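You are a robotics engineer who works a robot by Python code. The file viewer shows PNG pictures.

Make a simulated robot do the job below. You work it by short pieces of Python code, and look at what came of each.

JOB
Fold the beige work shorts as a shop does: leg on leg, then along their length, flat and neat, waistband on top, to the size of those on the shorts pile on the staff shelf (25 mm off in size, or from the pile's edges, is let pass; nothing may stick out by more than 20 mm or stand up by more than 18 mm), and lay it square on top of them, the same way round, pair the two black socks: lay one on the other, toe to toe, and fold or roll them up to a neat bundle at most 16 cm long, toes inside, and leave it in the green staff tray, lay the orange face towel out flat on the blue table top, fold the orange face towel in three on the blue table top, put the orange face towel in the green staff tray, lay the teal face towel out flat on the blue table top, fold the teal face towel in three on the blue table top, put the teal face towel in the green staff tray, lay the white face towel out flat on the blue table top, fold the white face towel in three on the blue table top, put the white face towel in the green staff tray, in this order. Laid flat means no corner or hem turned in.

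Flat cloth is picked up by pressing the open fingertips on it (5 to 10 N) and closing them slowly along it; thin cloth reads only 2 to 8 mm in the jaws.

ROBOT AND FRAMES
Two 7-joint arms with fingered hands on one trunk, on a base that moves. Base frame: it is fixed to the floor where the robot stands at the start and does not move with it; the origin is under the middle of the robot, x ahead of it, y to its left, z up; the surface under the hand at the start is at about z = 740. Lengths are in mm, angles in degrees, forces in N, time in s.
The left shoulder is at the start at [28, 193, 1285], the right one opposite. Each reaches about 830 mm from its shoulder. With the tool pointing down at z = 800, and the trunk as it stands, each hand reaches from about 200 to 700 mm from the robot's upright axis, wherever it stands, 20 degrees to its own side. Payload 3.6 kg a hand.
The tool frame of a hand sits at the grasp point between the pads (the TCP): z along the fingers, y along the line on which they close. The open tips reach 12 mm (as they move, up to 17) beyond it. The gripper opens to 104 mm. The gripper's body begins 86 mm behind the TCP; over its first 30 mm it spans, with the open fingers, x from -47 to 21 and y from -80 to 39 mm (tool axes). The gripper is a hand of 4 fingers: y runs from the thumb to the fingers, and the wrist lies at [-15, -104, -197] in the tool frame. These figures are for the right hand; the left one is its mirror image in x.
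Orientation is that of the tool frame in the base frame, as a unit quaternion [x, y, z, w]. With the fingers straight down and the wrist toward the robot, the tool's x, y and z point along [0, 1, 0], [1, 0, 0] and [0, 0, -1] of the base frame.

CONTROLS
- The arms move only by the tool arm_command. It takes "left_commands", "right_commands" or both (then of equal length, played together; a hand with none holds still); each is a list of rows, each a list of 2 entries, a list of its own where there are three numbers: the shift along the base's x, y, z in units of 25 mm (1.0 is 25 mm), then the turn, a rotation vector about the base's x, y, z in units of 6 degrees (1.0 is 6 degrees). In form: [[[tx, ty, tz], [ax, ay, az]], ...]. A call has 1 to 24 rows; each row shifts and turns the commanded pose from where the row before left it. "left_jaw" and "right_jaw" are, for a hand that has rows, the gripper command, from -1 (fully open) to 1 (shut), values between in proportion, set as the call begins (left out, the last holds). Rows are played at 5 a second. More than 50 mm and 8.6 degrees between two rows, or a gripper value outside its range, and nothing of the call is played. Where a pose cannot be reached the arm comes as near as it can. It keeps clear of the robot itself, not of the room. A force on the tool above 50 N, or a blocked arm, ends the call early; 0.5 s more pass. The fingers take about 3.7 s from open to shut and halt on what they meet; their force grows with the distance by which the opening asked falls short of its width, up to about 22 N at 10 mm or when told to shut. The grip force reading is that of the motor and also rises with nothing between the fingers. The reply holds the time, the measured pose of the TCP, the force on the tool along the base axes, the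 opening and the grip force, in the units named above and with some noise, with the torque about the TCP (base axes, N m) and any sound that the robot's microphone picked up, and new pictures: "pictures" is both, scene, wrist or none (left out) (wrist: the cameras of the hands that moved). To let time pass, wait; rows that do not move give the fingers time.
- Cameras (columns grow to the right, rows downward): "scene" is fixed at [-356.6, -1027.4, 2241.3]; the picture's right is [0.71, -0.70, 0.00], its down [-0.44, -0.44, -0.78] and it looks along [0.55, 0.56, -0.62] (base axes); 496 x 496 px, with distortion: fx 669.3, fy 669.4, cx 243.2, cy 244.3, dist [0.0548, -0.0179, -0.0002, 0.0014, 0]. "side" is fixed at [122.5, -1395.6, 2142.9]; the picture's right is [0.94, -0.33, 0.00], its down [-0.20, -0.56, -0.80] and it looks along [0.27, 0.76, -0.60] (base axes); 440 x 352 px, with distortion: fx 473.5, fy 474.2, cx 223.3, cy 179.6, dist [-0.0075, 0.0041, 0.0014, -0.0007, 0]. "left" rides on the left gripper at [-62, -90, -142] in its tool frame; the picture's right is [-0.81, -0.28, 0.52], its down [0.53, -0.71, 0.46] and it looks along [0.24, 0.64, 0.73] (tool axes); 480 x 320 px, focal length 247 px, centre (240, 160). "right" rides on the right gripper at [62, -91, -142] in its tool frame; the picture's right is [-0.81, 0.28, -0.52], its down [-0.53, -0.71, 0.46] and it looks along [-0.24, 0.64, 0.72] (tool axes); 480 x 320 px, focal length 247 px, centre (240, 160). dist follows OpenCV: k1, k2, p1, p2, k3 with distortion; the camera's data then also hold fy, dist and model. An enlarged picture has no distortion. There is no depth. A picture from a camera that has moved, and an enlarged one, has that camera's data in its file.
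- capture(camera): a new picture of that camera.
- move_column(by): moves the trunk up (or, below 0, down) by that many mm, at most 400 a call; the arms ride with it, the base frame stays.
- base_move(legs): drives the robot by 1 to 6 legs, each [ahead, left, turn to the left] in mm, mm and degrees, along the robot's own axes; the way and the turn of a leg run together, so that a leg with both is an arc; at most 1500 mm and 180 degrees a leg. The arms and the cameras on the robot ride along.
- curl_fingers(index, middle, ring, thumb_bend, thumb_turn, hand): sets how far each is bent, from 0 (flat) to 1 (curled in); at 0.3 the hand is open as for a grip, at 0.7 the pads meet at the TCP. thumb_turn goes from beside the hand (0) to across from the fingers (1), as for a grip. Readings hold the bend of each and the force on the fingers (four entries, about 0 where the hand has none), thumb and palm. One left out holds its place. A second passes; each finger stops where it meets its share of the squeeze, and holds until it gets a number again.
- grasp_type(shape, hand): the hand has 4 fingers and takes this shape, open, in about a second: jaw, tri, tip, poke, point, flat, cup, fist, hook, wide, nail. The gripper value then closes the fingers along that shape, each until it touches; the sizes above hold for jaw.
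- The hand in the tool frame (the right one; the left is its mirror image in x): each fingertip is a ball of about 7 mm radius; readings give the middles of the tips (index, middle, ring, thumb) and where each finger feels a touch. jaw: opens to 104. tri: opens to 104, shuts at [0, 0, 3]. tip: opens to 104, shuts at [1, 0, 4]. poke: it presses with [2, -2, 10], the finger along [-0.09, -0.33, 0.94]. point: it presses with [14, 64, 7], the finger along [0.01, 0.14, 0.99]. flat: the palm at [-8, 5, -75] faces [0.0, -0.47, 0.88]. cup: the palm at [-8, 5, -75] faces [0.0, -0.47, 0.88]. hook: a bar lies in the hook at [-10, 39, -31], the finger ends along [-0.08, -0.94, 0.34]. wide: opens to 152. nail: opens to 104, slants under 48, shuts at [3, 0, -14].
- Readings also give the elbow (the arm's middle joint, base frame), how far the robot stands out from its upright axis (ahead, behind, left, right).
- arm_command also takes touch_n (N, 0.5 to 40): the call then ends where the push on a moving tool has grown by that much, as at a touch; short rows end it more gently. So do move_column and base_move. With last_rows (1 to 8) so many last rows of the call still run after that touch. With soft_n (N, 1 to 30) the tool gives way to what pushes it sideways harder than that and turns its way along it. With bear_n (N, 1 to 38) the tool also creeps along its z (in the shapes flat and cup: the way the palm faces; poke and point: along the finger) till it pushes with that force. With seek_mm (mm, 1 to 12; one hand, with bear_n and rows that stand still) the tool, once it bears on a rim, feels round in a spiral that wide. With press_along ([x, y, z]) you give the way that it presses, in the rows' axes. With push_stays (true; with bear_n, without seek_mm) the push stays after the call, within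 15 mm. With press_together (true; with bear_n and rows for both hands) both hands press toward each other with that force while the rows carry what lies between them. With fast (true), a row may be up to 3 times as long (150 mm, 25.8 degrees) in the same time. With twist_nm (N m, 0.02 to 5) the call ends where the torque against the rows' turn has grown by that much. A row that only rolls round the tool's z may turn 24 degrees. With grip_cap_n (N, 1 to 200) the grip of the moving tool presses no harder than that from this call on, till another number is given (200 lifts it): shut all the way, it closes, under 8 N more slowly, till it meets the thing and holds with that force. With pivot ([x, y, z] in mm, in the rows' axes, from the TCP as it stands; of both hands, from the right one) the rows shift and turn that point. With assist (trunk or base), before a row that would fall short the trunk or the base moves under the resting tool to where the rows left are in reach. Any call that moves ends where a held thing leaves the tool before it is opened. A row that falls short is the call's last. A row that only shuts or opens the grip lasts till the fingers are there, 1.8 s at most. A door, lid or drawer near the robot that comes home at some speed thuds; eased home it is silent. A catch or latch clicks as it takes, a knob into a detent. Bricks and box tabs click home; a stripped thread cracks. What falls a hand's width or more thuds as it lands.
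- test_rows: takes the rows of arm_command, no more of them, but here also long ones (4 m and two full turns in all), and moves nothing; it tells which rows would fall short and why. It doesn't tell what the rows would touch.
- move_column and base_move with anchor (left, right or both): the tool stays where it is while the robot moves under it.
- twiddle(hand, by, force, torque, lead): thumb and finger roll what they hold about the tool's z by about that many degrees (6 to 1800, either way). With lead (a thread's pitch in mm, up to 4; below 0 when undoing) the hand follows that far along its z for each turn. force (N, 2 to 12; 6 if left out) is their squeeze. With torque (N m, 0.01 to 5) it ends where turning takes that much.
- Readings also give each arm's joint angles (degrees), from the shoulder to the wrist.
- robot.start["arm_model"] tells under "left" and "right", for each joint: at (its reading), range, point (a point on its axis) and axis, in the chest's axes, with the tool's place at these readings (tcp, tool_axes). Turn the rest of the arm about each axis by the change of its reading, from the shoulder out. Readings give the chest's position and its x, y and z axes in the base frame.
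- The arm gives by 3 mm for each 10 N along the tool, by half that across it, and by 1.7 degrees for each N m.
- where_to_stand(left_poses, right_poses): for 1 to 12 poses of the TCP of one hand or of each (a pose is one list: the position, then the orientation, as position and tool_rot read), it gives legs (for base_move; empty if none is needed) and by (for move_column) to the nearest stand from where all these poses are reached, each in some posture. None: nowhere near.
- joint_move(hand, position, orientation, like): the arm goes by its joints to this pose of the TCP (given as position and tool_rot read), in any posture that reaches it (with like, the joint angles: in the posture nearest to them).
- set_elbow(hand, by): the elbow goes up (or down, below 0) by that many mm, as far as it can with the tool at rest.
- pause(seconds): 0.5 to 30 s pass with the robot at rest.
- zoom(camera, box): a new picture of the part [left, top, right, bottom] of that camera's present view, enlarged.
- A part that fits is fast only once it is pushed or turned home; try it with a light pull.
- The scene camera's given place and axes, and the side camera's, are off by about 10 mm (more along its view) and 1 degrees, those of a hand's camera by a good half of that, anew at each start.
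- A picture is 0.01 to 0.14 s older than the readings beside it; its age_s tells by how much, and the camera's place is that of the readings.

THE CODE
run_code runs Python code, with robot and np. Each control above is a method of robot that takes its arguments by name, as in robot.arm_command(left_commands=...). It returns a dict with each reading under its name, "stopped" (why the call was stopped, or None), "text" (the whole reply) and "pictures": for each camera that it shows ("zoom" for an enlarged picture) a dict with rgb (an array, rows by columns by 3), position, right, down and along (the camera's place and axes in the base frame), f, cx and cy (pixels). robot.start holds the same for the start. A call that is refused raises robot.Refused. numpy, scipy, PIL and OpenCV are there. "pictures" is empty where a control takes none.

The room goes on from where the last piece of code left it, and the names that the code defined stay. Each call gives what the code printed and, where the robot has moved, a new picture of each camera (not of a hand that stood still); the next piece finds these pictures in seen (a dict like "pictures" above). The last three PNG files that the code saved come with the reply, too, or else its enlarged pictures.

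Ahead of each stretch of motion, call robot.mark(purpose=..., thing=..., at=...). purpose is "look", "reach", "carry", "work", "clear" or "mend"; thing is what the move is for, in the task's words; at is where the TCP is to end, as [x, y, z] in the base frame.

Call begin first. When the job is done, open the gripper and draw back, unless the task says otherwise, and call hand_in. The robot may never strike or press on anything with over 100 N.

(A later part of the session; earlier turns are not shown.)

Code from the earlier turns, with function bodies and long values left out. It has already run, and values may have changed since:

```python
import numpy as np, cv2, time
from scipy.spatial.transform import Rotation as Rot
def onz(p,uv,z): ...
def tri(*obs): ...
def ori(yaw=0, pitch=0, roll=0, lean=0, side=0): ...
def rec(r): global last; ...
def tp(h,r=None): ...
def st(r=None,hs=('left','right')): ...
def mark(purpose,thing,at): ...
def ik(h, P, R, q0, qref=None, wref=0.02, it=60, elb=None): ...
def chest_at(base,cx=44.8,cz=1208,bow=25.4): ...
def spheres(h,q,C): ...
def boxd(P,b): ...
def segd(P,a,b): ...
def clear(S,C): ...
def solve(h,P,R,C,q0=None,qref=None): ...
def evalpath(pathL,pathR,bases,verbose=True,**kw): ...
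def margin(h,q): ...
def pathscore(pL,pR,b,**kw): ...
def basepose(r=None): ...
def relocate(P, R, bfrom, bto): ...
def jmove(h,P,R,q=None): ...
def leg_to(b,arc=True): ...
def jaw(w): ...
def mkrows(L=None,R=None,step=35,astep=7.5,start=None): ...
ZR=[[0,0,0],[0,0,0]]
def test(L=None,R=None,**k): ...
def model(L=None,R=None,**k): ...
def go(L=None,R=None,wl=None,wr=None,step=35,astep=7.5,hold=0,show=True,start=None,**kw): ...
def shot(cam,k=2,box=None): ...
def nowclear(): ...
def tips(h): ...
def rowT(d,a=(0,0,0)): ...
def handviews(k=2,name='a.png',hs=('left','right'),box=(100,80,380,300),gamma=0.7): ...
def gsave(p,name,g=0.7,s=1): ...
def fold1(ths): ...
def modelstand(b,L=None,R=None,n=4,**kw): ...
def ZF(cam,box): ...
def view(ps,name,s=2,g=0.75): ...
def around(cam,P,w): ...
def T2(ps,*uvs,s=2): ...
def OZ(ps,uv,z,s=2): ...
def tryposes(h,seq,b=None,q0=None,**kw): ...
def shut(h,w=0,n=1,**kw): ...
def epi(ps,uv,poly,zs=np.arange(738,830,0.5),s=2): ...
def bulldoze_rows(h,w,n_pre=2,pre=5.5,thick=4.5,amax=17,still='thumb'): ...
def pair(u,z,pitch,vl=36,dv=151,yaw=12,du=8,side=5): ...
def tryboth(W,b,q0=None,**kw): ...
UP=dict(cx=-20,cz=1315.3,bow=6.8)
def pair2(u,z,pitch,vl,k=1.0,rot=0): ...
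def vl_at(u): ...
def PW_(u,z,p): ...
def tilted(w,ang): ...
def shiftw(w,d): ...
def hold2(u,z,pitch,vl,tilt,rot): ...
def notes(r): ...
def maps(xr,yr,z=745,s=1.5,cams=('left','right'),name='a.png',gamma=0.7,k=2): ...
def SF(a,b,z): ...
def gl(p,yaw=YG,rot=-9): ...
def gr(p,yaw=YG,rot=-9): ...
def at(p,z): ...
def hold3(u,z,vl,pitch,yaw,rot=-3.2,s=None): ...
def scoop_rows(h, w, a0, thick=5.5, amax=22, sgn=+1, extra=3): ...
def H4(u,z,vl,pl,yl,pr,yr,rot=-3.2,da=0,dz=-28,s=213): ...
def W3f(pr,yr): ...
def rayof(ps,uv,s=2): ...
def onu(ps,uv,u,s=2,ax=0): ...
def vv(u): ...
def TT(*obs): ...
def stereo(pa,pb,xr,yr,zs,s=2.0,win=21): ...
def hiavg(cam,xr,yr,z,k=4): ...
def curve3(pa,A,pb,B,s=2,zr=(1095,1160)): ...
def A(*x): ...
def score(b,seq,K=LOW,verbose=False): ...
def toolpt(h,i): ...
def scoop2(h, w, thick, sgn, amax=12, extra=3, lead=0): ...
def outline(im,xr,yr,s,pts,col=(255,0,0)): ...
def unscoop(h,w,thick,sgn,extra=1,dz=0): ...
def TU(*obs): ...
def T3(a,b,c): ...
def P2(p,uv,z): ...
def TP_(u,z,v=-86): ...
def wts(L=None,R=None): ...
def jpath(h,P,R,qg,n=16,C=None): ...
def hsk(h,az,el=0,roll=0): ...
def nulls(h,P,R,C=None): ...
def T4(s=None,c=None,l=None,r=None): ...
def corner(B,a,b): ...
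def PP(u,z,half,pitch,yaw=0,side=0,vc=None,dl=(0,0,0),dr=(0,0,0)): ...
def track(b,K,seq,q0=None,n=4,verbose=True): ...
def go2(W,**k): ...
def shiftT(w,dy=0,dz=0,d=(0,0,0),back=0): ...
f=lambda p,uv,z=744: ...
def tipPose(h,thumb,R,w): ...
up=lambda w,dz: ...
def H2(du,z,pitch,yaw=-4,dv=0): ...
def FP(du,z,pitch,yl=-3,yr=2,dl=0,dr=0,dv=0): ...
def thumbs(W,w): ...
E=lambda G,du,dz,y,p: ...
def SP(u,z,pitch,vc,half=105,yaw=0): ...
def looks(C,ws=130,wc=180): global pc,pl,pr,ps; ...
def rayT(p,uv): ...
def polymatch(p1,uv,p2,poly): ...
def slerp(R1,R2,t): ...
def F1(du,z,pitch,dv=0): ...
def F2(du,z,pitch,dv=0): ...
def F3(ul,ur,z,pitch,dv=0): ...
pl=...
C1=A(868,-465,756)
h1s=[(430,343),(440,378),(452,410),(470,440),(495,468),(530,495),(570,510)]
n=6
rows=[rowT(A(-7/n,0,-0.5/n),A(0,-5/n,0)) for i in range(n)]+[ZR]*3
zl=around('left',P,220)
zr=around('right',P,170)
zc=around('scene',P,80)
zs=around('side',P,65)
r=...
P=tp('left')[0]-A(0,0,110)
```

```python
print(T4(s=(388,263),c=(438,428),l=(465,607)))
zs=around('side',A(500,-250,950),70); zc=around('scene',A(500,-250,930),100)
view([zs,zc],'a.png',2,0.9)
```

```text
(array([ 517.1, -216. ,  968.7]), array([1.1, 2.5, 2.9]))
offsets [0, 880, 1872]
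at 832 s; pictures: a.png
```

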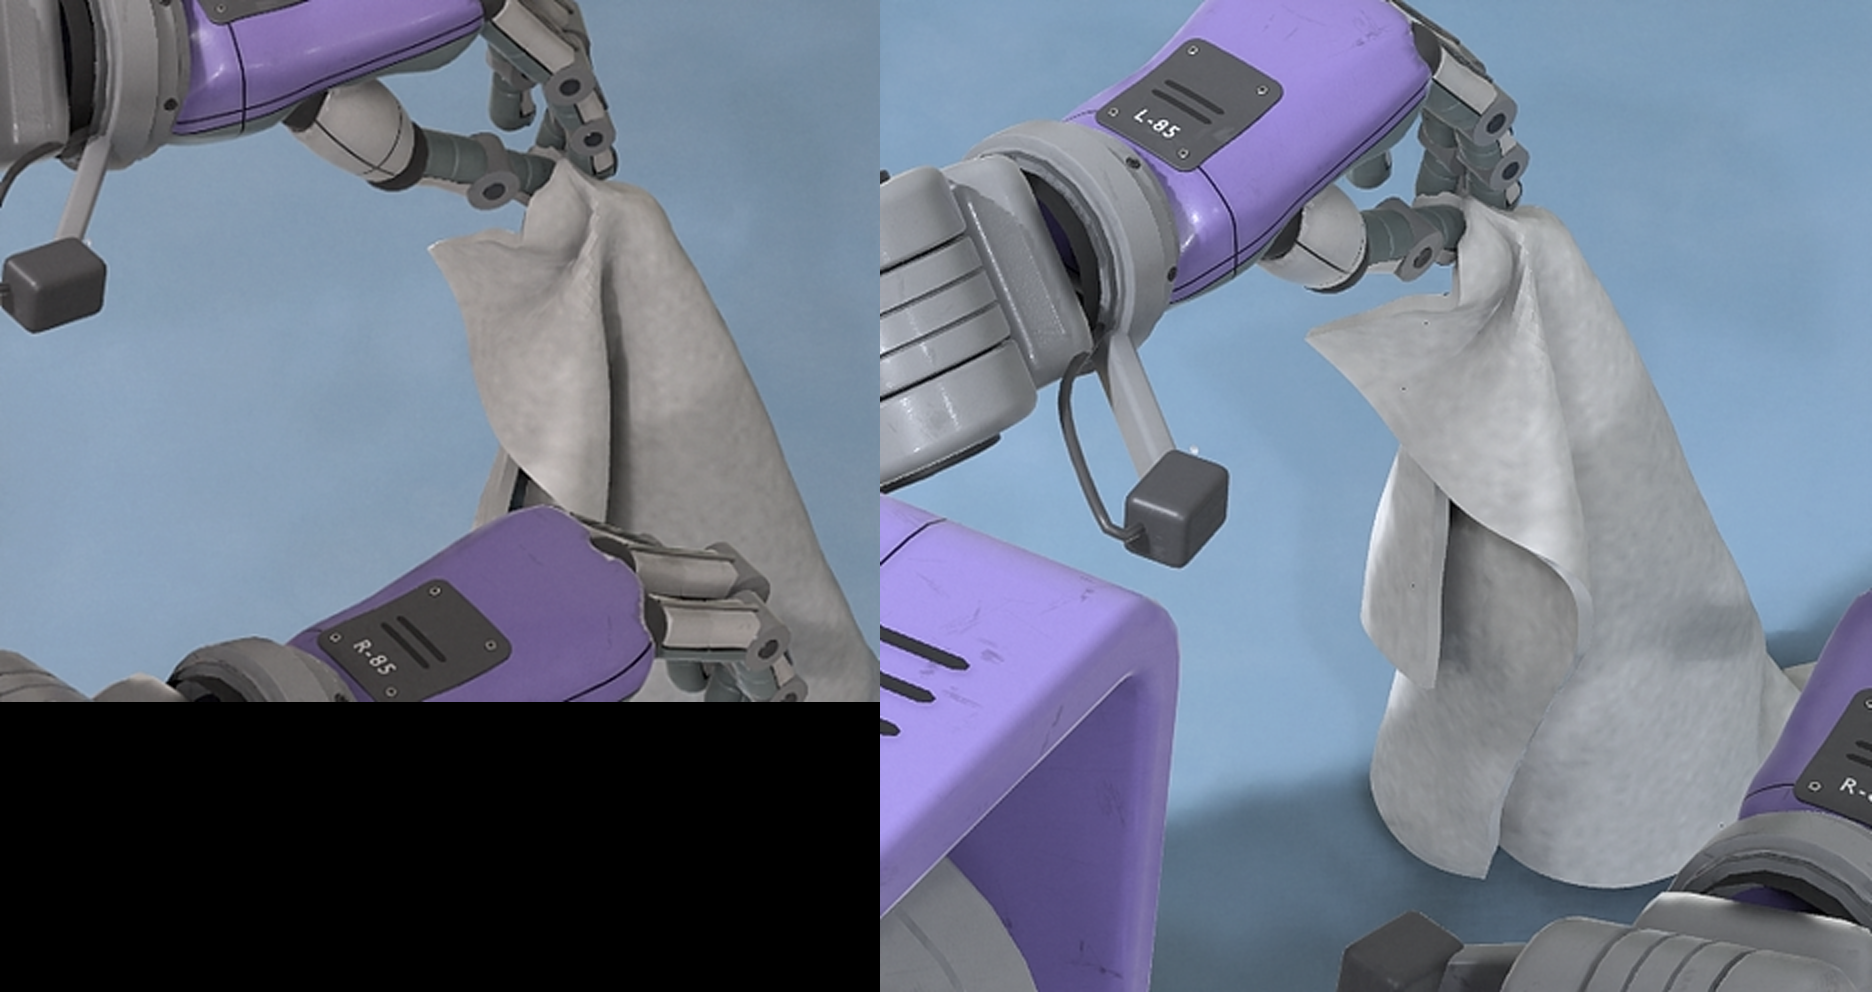

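```python
zl=around('left',A(525,-235,955),200); view([zl],'b.png',2,0.9)
print('tip',TT((zs,(429,247)),(zc,(427,336))))
hB=[(465,607),(540,606),(600,605),(660,600),(700,592),(745,578),(780,567)]
for uv in [(470,378),(520,445),(570,498),(640,540),(690,575)]:
    best=min(((tri((zc,(uv[0]/2,uv[1]/2)),(pl,np.array(a)*(1-t)+np.array(b_)*t))) for a,b_ in zip(hB[:-1],hB[1:]) for t in np.linspace(0,1,20)),key=lambda o:np.sum(o[1]))
    print('B',np.round(best[0]), np.round(polymatch(zc,uv,zs,[(429,247),(455,295),(470,345),(480,400),(505,455),(545,497),(600,520)])))
print('A',TT((zs,(521,232)),(zc,(568,297))))
b=[-30,-205,0]
for yaw,pitch in [(40,25),(55,20),(65,20),(75,15),(65,30)]:
    print(yaw,pitch,end=' '); score(b,[((A(530,-190,1115),ori(yaw,pitch=pitch)),None)],UP,True)
```

```text
offsets [0, 960]
tip (array([ 517.6, -216.2,  964.7]), array([0.2, 0.2]))
B [ 509. -235.  964.] [ 518. -229.  953.]
B [ 494. -258.  962.] [ 511. -249.  943.]
B [ 483. -279.  961.] [ 502. -269.  939.]
B [ 488. -298.  949.] [ 494. -295.  942.]
B [ 511. -303.  922.] [ 524. -296.  904.]
A (array([ 522.1, -258.1,  995.4]), array([1.1, 1.1]))
40 25 l e0 [59, -8, -47, 78, -31, -108, 68] ('tray', 7, 212) b133 | 
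55 20 l e1 [66, -15, -44, 60, -30, -114, 79] ('tray', 7, 197) b112 | 
65 20 l e10 [72, -20, -44, 45, -27, -114, 88] ('tray', 7, 185) b95 | 
75 15 l e28 [84, -22, -46, 23, -11, -113, 101] ('tray', 7, 169) b76 | 
65 30 l e5 [72, -22, -50, 40, -32, -114, 91] ('tray', 7, 188) b92 |
at 832 s; pictures: b.png
```

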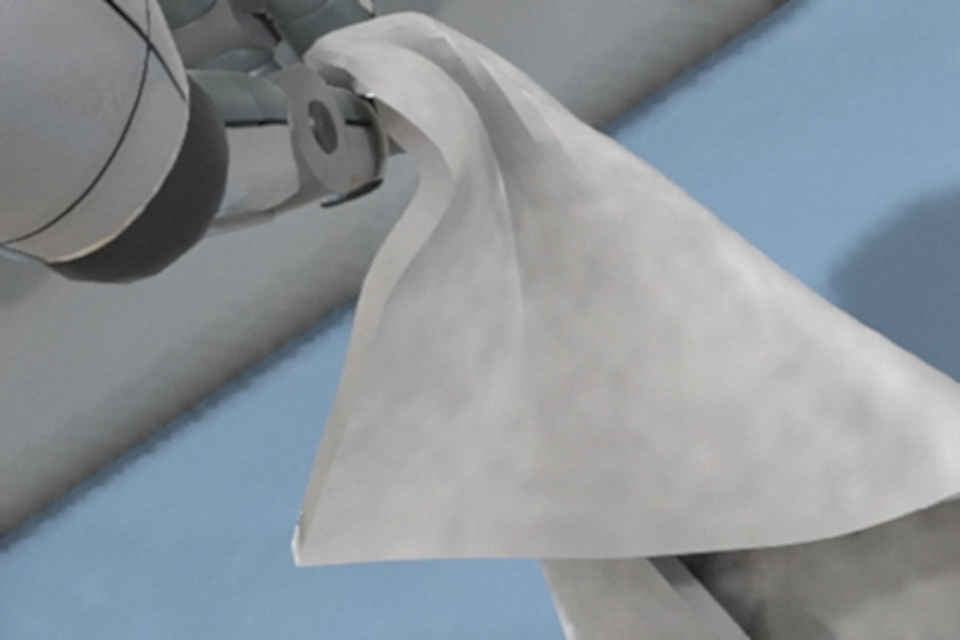

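```python
def rayp(p,uv):
    a=onz(p,(uv[0]/2,uv[1]/2),1000.); b_=onz(p,(uv[0]/2,uv[1]/2),700.); return np.array(a),np.array(b_)-np.array(a)
PL=tp('left')[0]
for nm,uv in (('C2',(555,688)),('C2b',(482,620)),('A',(566,510)),('C4',(604,878)),('C4b',(540,865)),('C4c',(497,810)),('B',(650,730))):
    a,d=rayp(zc,uv); print(nm,[(np.round(a+d*t).astype(int).tolist(),round(np.linalg.norm(a+d*t-PL))) for t in (0.45,0.55,0.65,0.75,0.85)])
zr=shot('right',3,[0,0,160,260]) if False else ZF('right',[0,20,330,240])
view([zr,around('side',A(520,-230,830),70)],'a.png',2,0.9)
```

```text
C2 [([499, -266, 865], 150), ([524, -253, 835], 174), ([549, -240, 805], 204), ([574, -227, 775], 237), ([599, -213, 745], 272)]
C2b [([513, -235, 865], 146), ([538, -222, 835], 175), ([563, -208, 805], 208), ([589, -194, 775], 244), ([614, -180, 745], 281)]
A [([563, -236, 865], 145), ([589, -222, 835], 182), ([616, -209, 805], 220), ([642, -195, 775], 260), ([668, -181, 745], 300)]
C4 [([442, -311, 865], 185), ([466, -299, 835], 196), ([490, -286, 805], 213), ([514, -274, 775], 236), ([537, -262, 745], 264)]
C4b [([438, -293, 865], 182), ([462, -281, 835], 193), ([486, -268, 805], 212), ([509, -255, 775], 236), ([533, -243, 745], 263)]
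C4c [([451, -273, 865], 171), ([475, -260, 835], 186), ([499, -247, 805], 208), ([522, -234, 775], 234), ([546, -221, 745], 265)]
B [([497, -297, 865], 158), ([522, -285, 835], 178), ([547, -272, 805], 205), ([572, -260, 775], 236), ([597, -247, 745], 269)]
offsets [0, 960, 1840]
at 832 s; pictures: a.png
```

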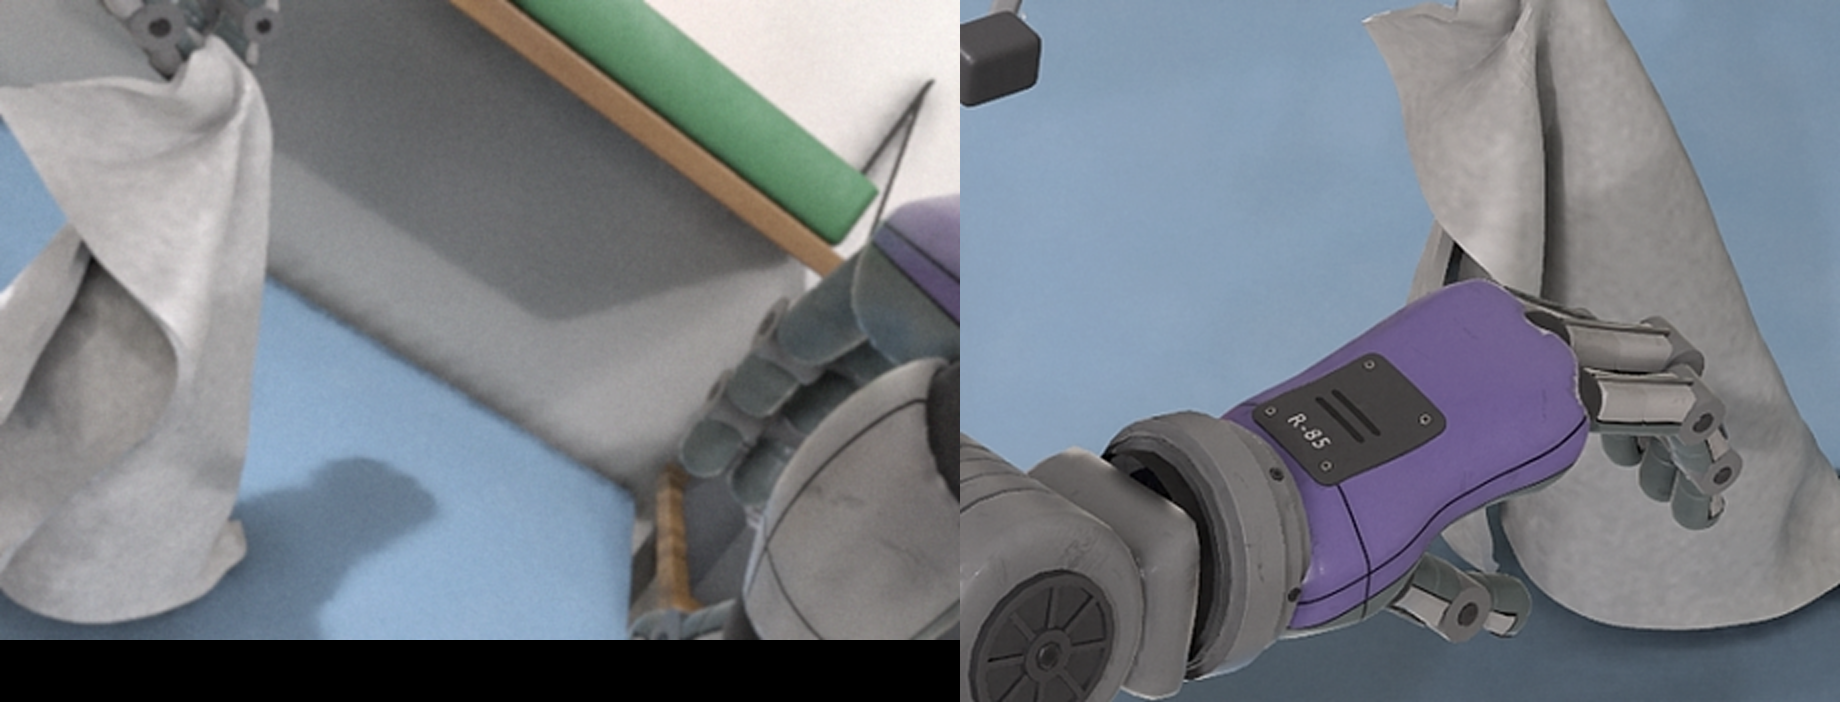

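```python
Lw=[(A(550,-238,1090),ori(-24,pitch=40)),(A(555,-232,1150),ori(-32,pitch=42))]
Rg=hsk('right',42,-15)
Rw=[(A(425,-410,1000),slerp(tp('right')[1],Rg,0.55)),(A(462,-325,985),Rg)]
track(b,UP,[(tp('left'),tp('right'))]+list(zip(Lw,Rw))+[(Lw[-1],(A(550,-235,985),Rg))])
t=test(L=Lw,R=Rw)
print(score(b,[(Lw[-1],(A(550,-235,985),Rg))],UP,True))
```

```text
[35, 7, -43, 90, -24, -44, 48] e0 shelf9:135 b99 | [-4, 20, 4, 125, 10, -43, 13] e0 shelf9:263 b57
[46, 17, -46, 98, 2, -43, 37] e0 tray9:126 b153 | [-4, 4, 9, 120, 22, -37, 29] e0 table9:252 b-2
[55, 24, -48, 99, 20, -39, 31] e0 tray9:132 b183 | [0, -15, 8, 107, 26, -26, 41] e0 table9:211 b-65
[55, 24, -48, 99, 20, -39, 31] e0 tray9:132 b183 | [16, -22, 6, 85, 3, -17, 54] e3 shelf9:157 b-22
test 11 every row is in reach
left fingertips at the last pose, as now bent (base frame): [[608.0, -71.0, 1156.0], [608.0, -56.0, 1150.0], [607.0, -34.0, 1151.0], [598.0, -62.0, 1146.0]]
right fingertips at the last pose, as now bent (base frame): [[565.0, -185.0, 992.0], [562.0, -189.0, 975.0], [558.0, -196.0, 961.0], [516.0, -159.0, 986.0]]
l e0 [58, 26, -52, 99, 18, -38, 36] ('tray', 7, 201) b183 | r e0 [16, -17, -1, 85, -11, -17, 75] ('table', 7, 219) b-13 | arms 72
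{'e': 0, 'env': 201, 'body': -13, 'jm': 6, 'arms': 72}
at 832 s; pictures: scene, side
```

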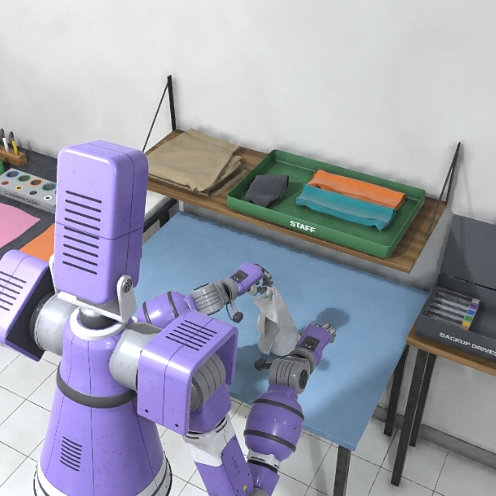

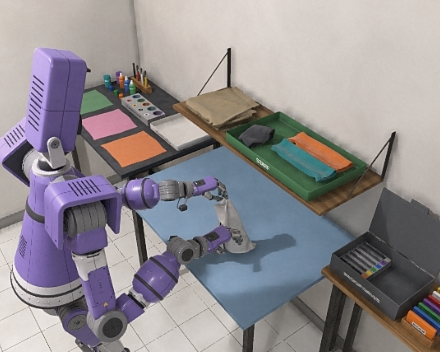

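```python
Lw=[(A(558,-268,1090),ori(-22,pitch=40)),(A(570,-285,1150),ori(-27,pitch=42))]
Rg=hsk('right',50,-15)
Rw=[(A(440,-435,1000),slerp(tp('right')[1],Rg,0.55)),(A(488,-380,985),Rg)]
mark('reach','white face towel',Rw[-1][0])
r=go(L=Lw,R=Rw,wr=44,hold=3)
P=A(555,-290,965)
zs=around('side',P,90); zc=around('scene',P,120); pr=shot('right',2); pl=shot('left',2)
view([zs,zc],'b.png',2,0.8); view([pl,pr],'a.png',1,0.8)
```

```text
t 835.9 stopped None | base [ -29.7 -205.2] 0.2 chest [ -44.8 -203.8 1315.1] bow 6.9 [-536.0, 1.0]
  left [ 571.  -286.1 1151.2] y [0.66, -0.34, 0.67] z [0.59, -0.31, -0.74] F [1.  0.8 0.4] w 0.0 gf 21.9 ff [0.0, 0.0, 0.1, 0.0, 0.0, 0.0] 
     el [ 217.3   26.6 1118. ] q [54.5, 10.8, -46.9, 92.7, 6.0, -45.4, 34.6]
  right [ 489.9 -380.7  986.9] y [0.76, -0.65, 0.0] z [0.62, 0.74, -0.26] F [ 1.7 -0.3 -0.1] w 42.9 gf 0.0 ff [0.0, 0.1, 0.1, 0.0, 0.0, 0.1] 
     el [  -4. -461. 1007.] q [5.2, 11.8, 1.2, 100.9, 38.3, -23.8, 54.0]
offsets [0, 880, 1872]
offsets [0, 960, 1920]
at 840 s; pictures: scene, right, left, side, b.png, a.png
```

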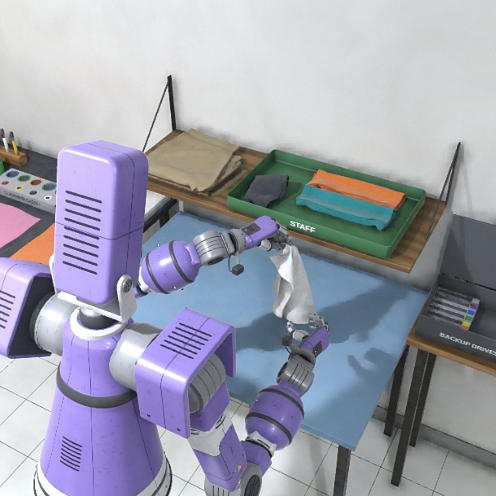

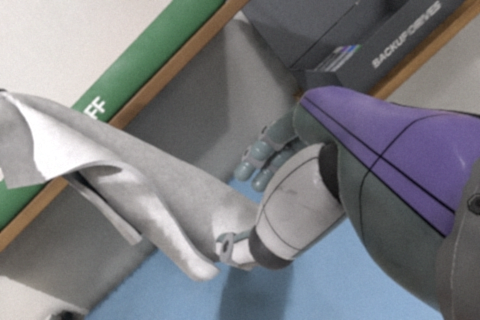

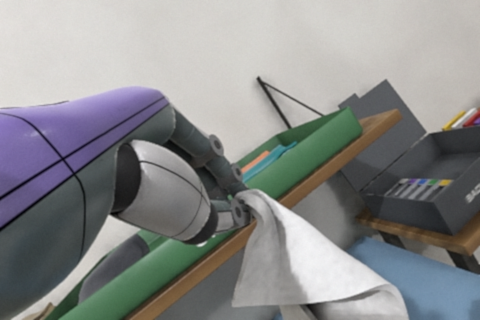

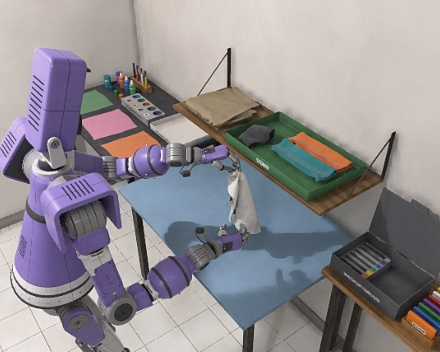

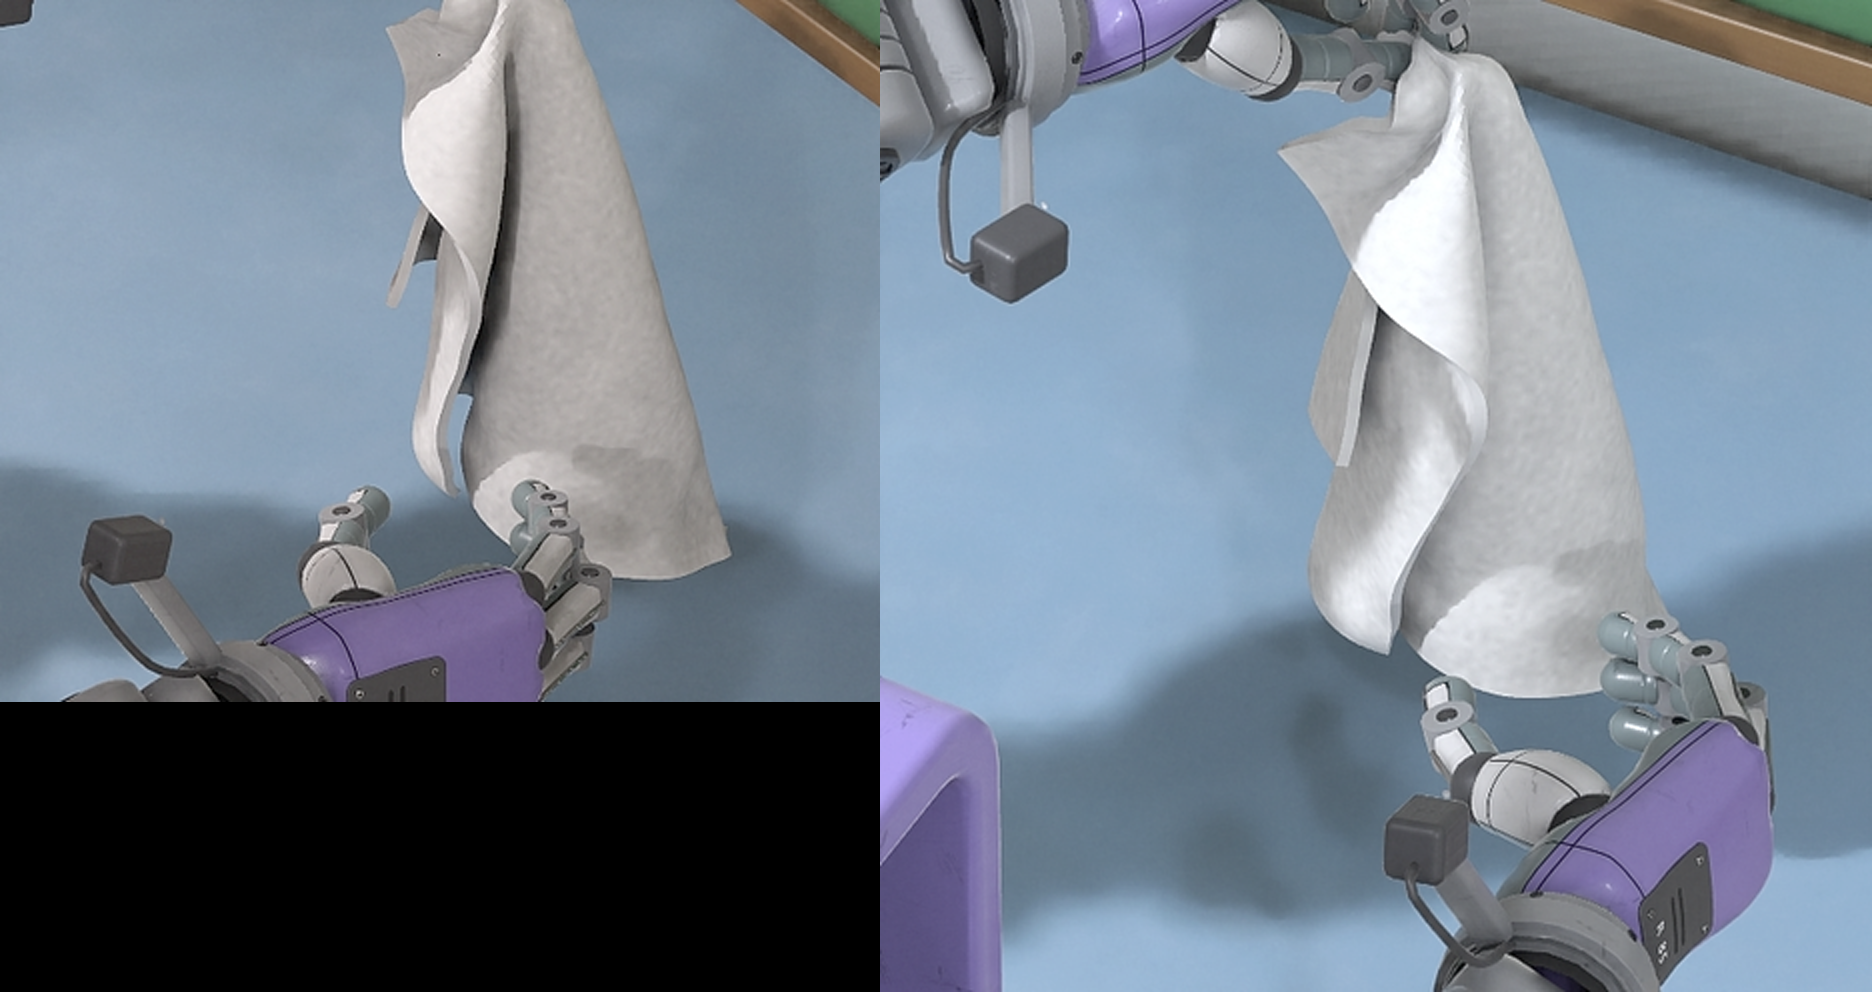

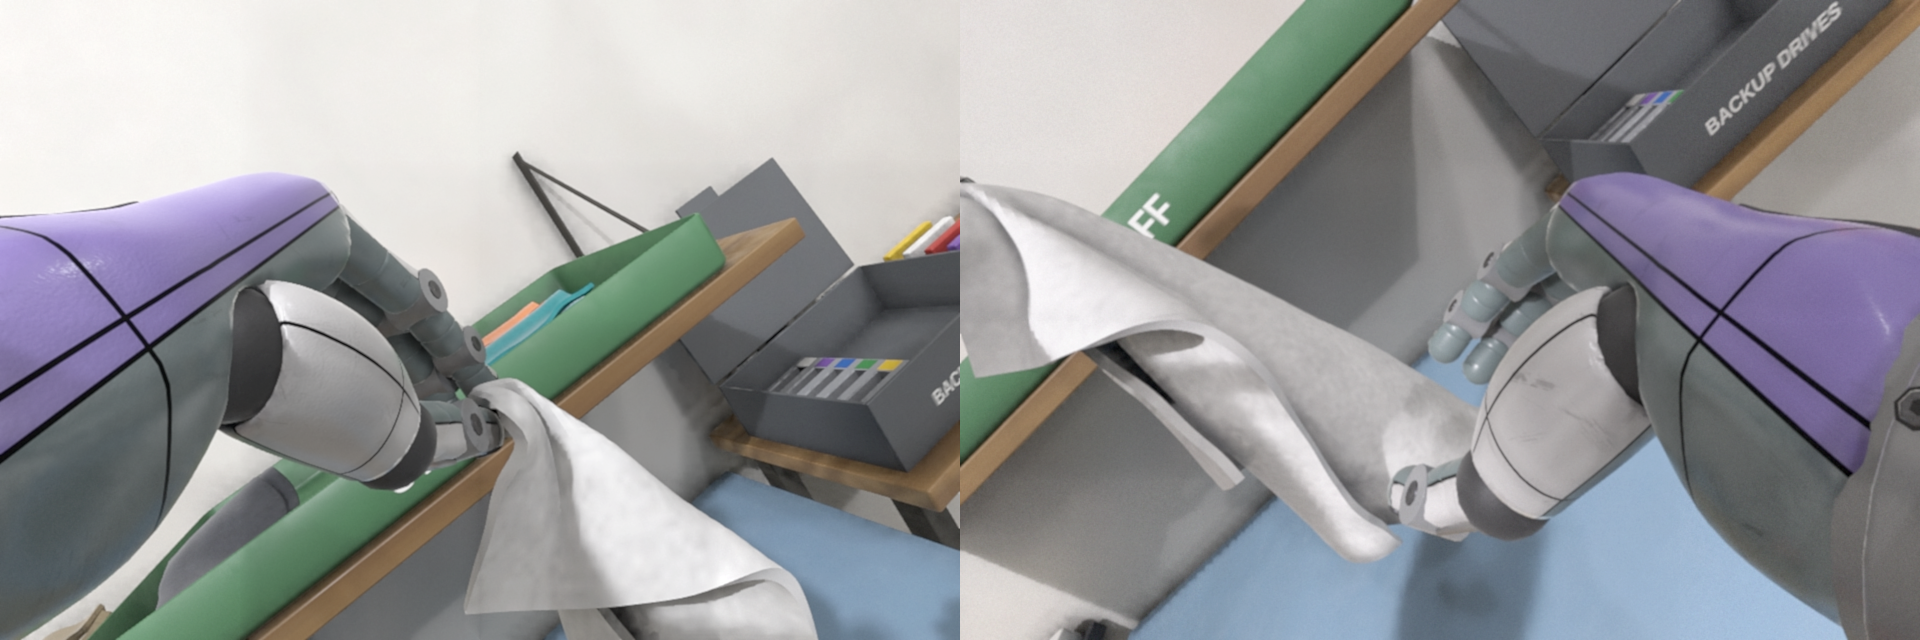

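```python
ps,pc=zs,zc
print('C2',T4(s=(393,306),c=(462,465),r=(278,482)))
print('C4',T4(s=(455,494),c=(510,653),r=(437,543)))
print('thumb',T4(s=(372,502),c=(568,695)), 'index',T4(s=(528,497),c=(735,632),r=(485,345)));print(np.round(tips('right')))
zs2=around('side',A(560,-275,990),45); zc2=around('scene',A(560,-275,990),60); zr=around('right',A(560,-275,990),150)
view([zs2,zc2],'b.png',2,0.8); view([zr],'a.png',2,0.8)
```

```text
C2 (array([ 528.4, -289.6, 1006.1]), array([2.2, 1. , 2.8]))
C4 (array([ 558.4, -291.4,  895.8]), array([3.1, 3.5, 6.5]))
thumb (array([ 470.2, -357.1,  984.3]), array([0.5, 0.5])) index (array([ 514.2, -393.9,  992. ]), array([1.4, 1.6, 2.9]))
[[ 516. -395.  992.]
 [ 512. -399.  975.]
 [ 508. -405.  961.]
 [ 469. -360.  986.]]
offsets [0, 880, 1872]
offsets [0, 960]
at 840 s; pictures: b.png, a.png
```

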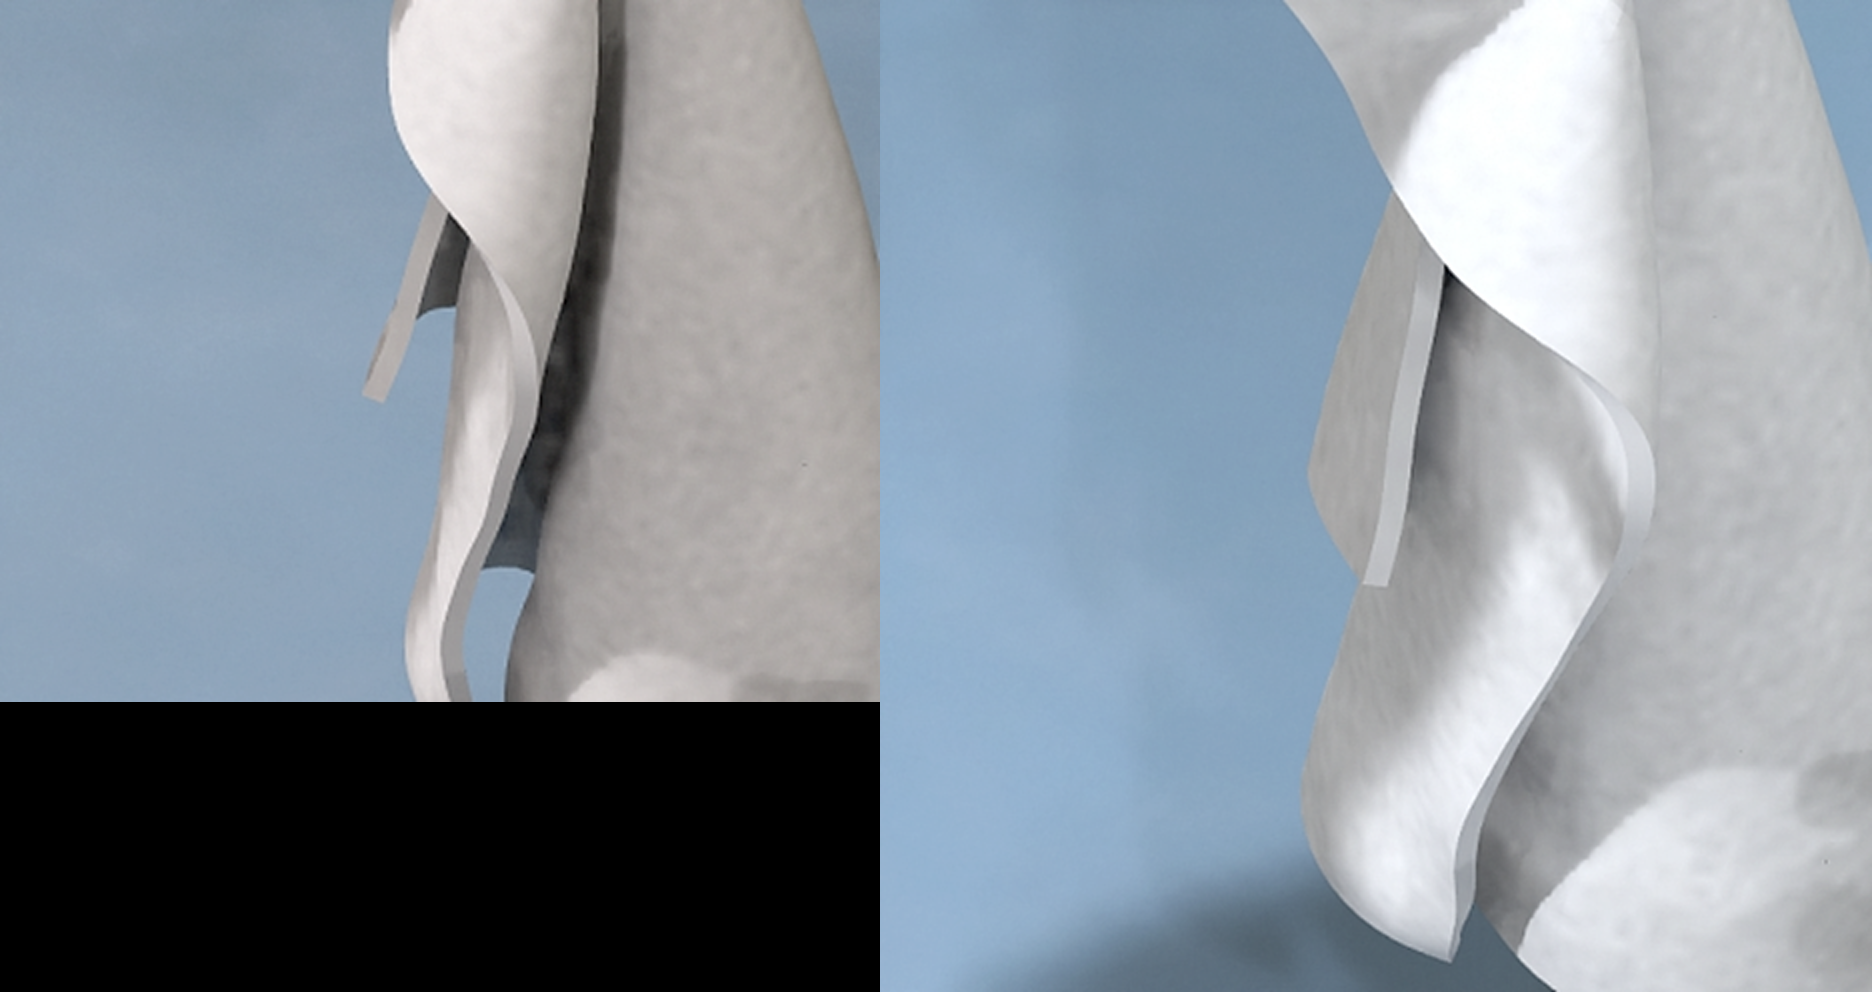

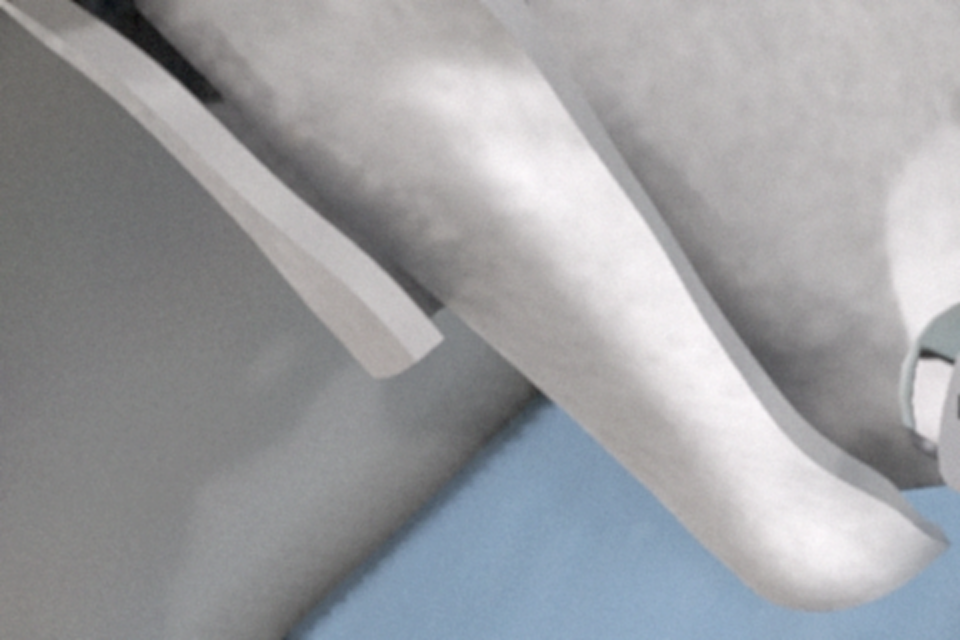

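```python
tip=TT((zs2,(373,398)),(zc2,(495,586)),(zr,(428,350)));print('tip',tip)
Ar=[(428,350),(340,255),(250,170),(170,95),(90,25),(50,0)]
for uv in [(508,520),(521,440),(533,350),(549,275)]: print('A',np.round(polymatch(zc2,uv,zs2,[(373,398),(392,350),(408,300),(424,250),(442,205)])),np.round(polymatch(zc2,uv,zr,Ar)))
Br=[(415,362),(395,374),(380,378),(360,360)]
for uv in [(465,560),(445,520),(430,480)]: print('B',np.round(polymatch(zc2,uv,zs2,[(363,393),(380,345),(398,298)])),np.round(polymatch(zc2,uv,zr,Br)))
Hs=[(470,240),(500,280),(522,330),(527,390),(510,460),(485,540),(460,610),(452,680)]
for uv in [(640,330),(720,390),(755,450),(750,540),(700,630),(640,730)]: print('hemB',np.round(polymatch(zc2,uv,zs2,Hs)))
```

```text
tip (array([ 527.7, -290.2, 1006.4]), array([1.7, 1. , 2.2]))
A [ 535. -289. 1013.] [ 524. -295. 1025.]
A [ 540. -289. 1026.] [ 529. -294. 1038.]
A [ 548. -287. 1039.] [ 537. -292. 1050.]
A [ 549. -289. 1049.] [ 536. -296. 1068.]
B [ 535. -282. 1001.] [ 530. -284. 1006.]
B [ 544. -273.  999.] [ 542. -275. 1001.]
B [ 552. -267.  998.] [ 554. -266.  996.]
hemB [ 538. -311. 1057.]
hemB [ 525. -331. 1067.]
hemB [ 530. -335. 1052.]
hemB [ 532. -334. 1031.]
hemB [ 535. -324. 1004.]
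hemB [ 538. -313.  974.]
at 840 s; pictures: none, as the robot has not moved
```

```python
zg=A(0.70,0.65,-0.27); zg/=np.linalg.norm(zg); yg=A(0.64,-0.75,-0.13); yg-=zg*(yg@zg); yg/=np.linalg.norm(yg)
Rg=Rot.from_matrix(np.column_stack([np.cross(yg,zg),yg,zg]))
G=A(544,-279.5,1019.5)-3*zg-2*yg
mark('reach','white face towel',G)
r=go(R=[(G-80*zg+8*yg,Rg),(G-45*zg,Rg)],wr=24,step=[25,14],hold=2)
P=A(535,-285,1010)
zs2=around('side',P,45); zc2=around('scene',P,60); zr=around('right',P,170)
view([zs2,zc2],'b.png',2,0.8); view([zr],'a.png',2,0.8)
```

```text
t 842.6 stopped None | base [ -29.7 -205.2] 0.2 chest [ -45.1 -203.9 1315.3] bow 6.8 [-536.0, 1.0]
  right [ 508.7 -309.8 1033. ] y [0.65, -0.75, -0.13] z [0.7, 0.66, -0.27] F [1.7 0.3 0.2] w 23.6 gf 0.1 ff [0.0, 0.0, 0.1, 0.0, 0.0, 0.0] 
     el [  32.9 -453.4 1010. ] q [12.5, 12.1, -16.1, 109.0, -9.5, -40.7, 109.7]
offsets [0, 880, 1872]
offsets [0, 960]
at 843 s; pictures: scene, right, side, b.png, a.png
```

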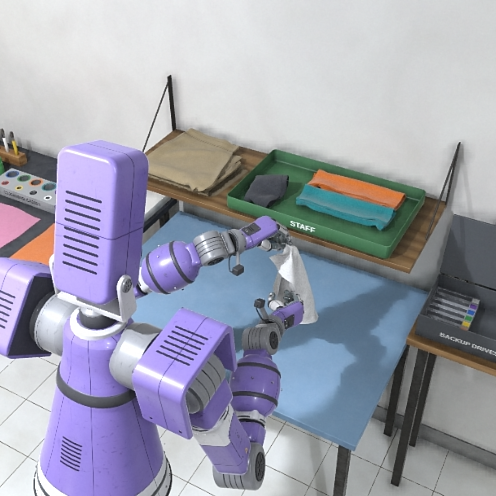

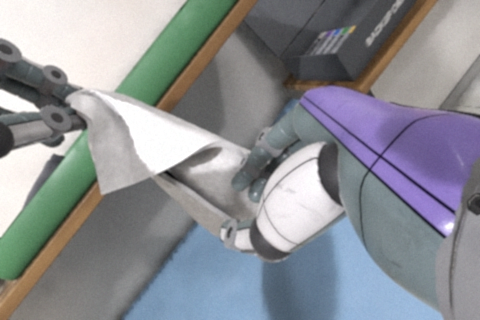

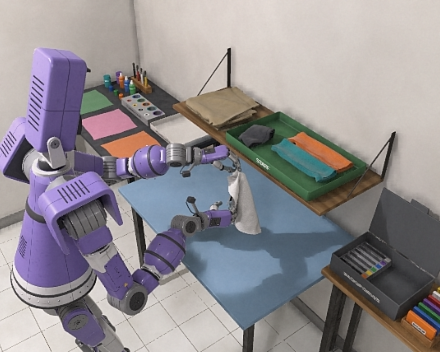

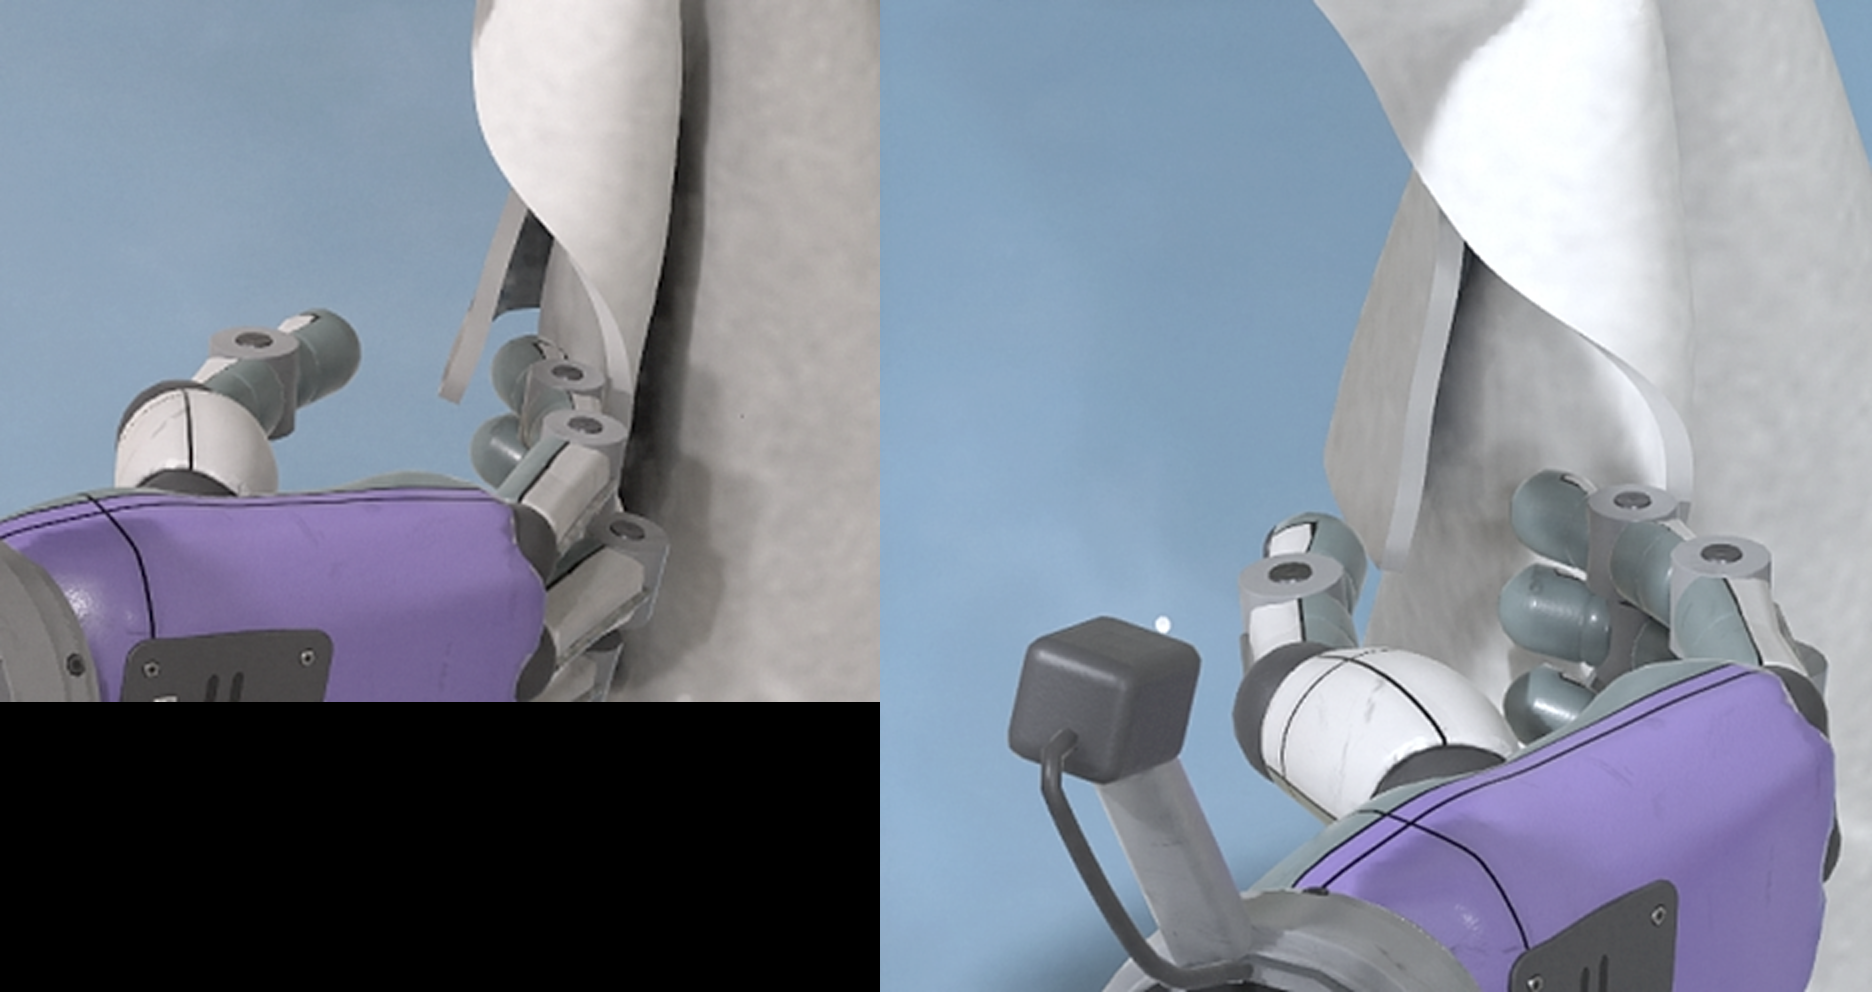

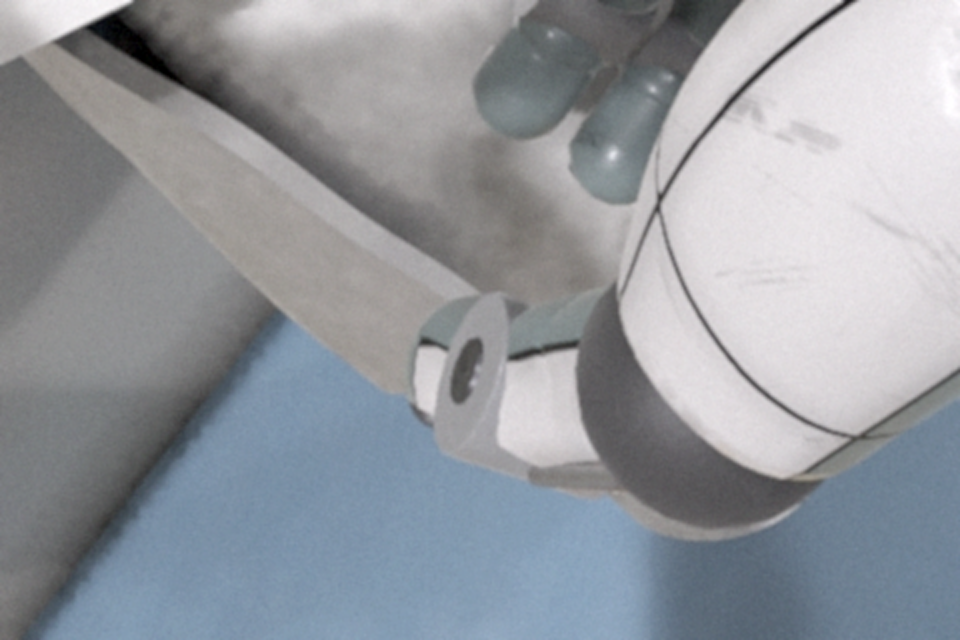

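```python
r=go(R=[(G,Rg)],step=11,hold=1)
zs2=around('side',P,45); zc2=around('scene',P,60); zr=around('right',P,170)
view([zs2,zc2],'b.png',2,0.8); view([zr],'a.png',2,0.8)
```

```text
t 844.8 stopped None | base [ -29.7 -205.2] 0.2 chest [ -44.9 -203.8 1315.1] bow 6.9 [-536.0, 1.0]
  right [ 540.  -279.3 1021.3] y [0.65, -0.75, -0.13] z [0.7, 0.66, -0.27] F [1.9 0.3 0.4] w 23.6 gf 0.0 ff [0.0, 0.0, 0.1, 0.0, 0.0, 0.0] 
     el [  71.1 -451.5 1020. ] q [20.1, 12.4, -23.9, 99.9, -16.5, -40.4, 120.3]
offsets [0, 880, 1872]
offsets [0, 960]
at 845 s; pictures: scene, right, side, b.png, a.png
```

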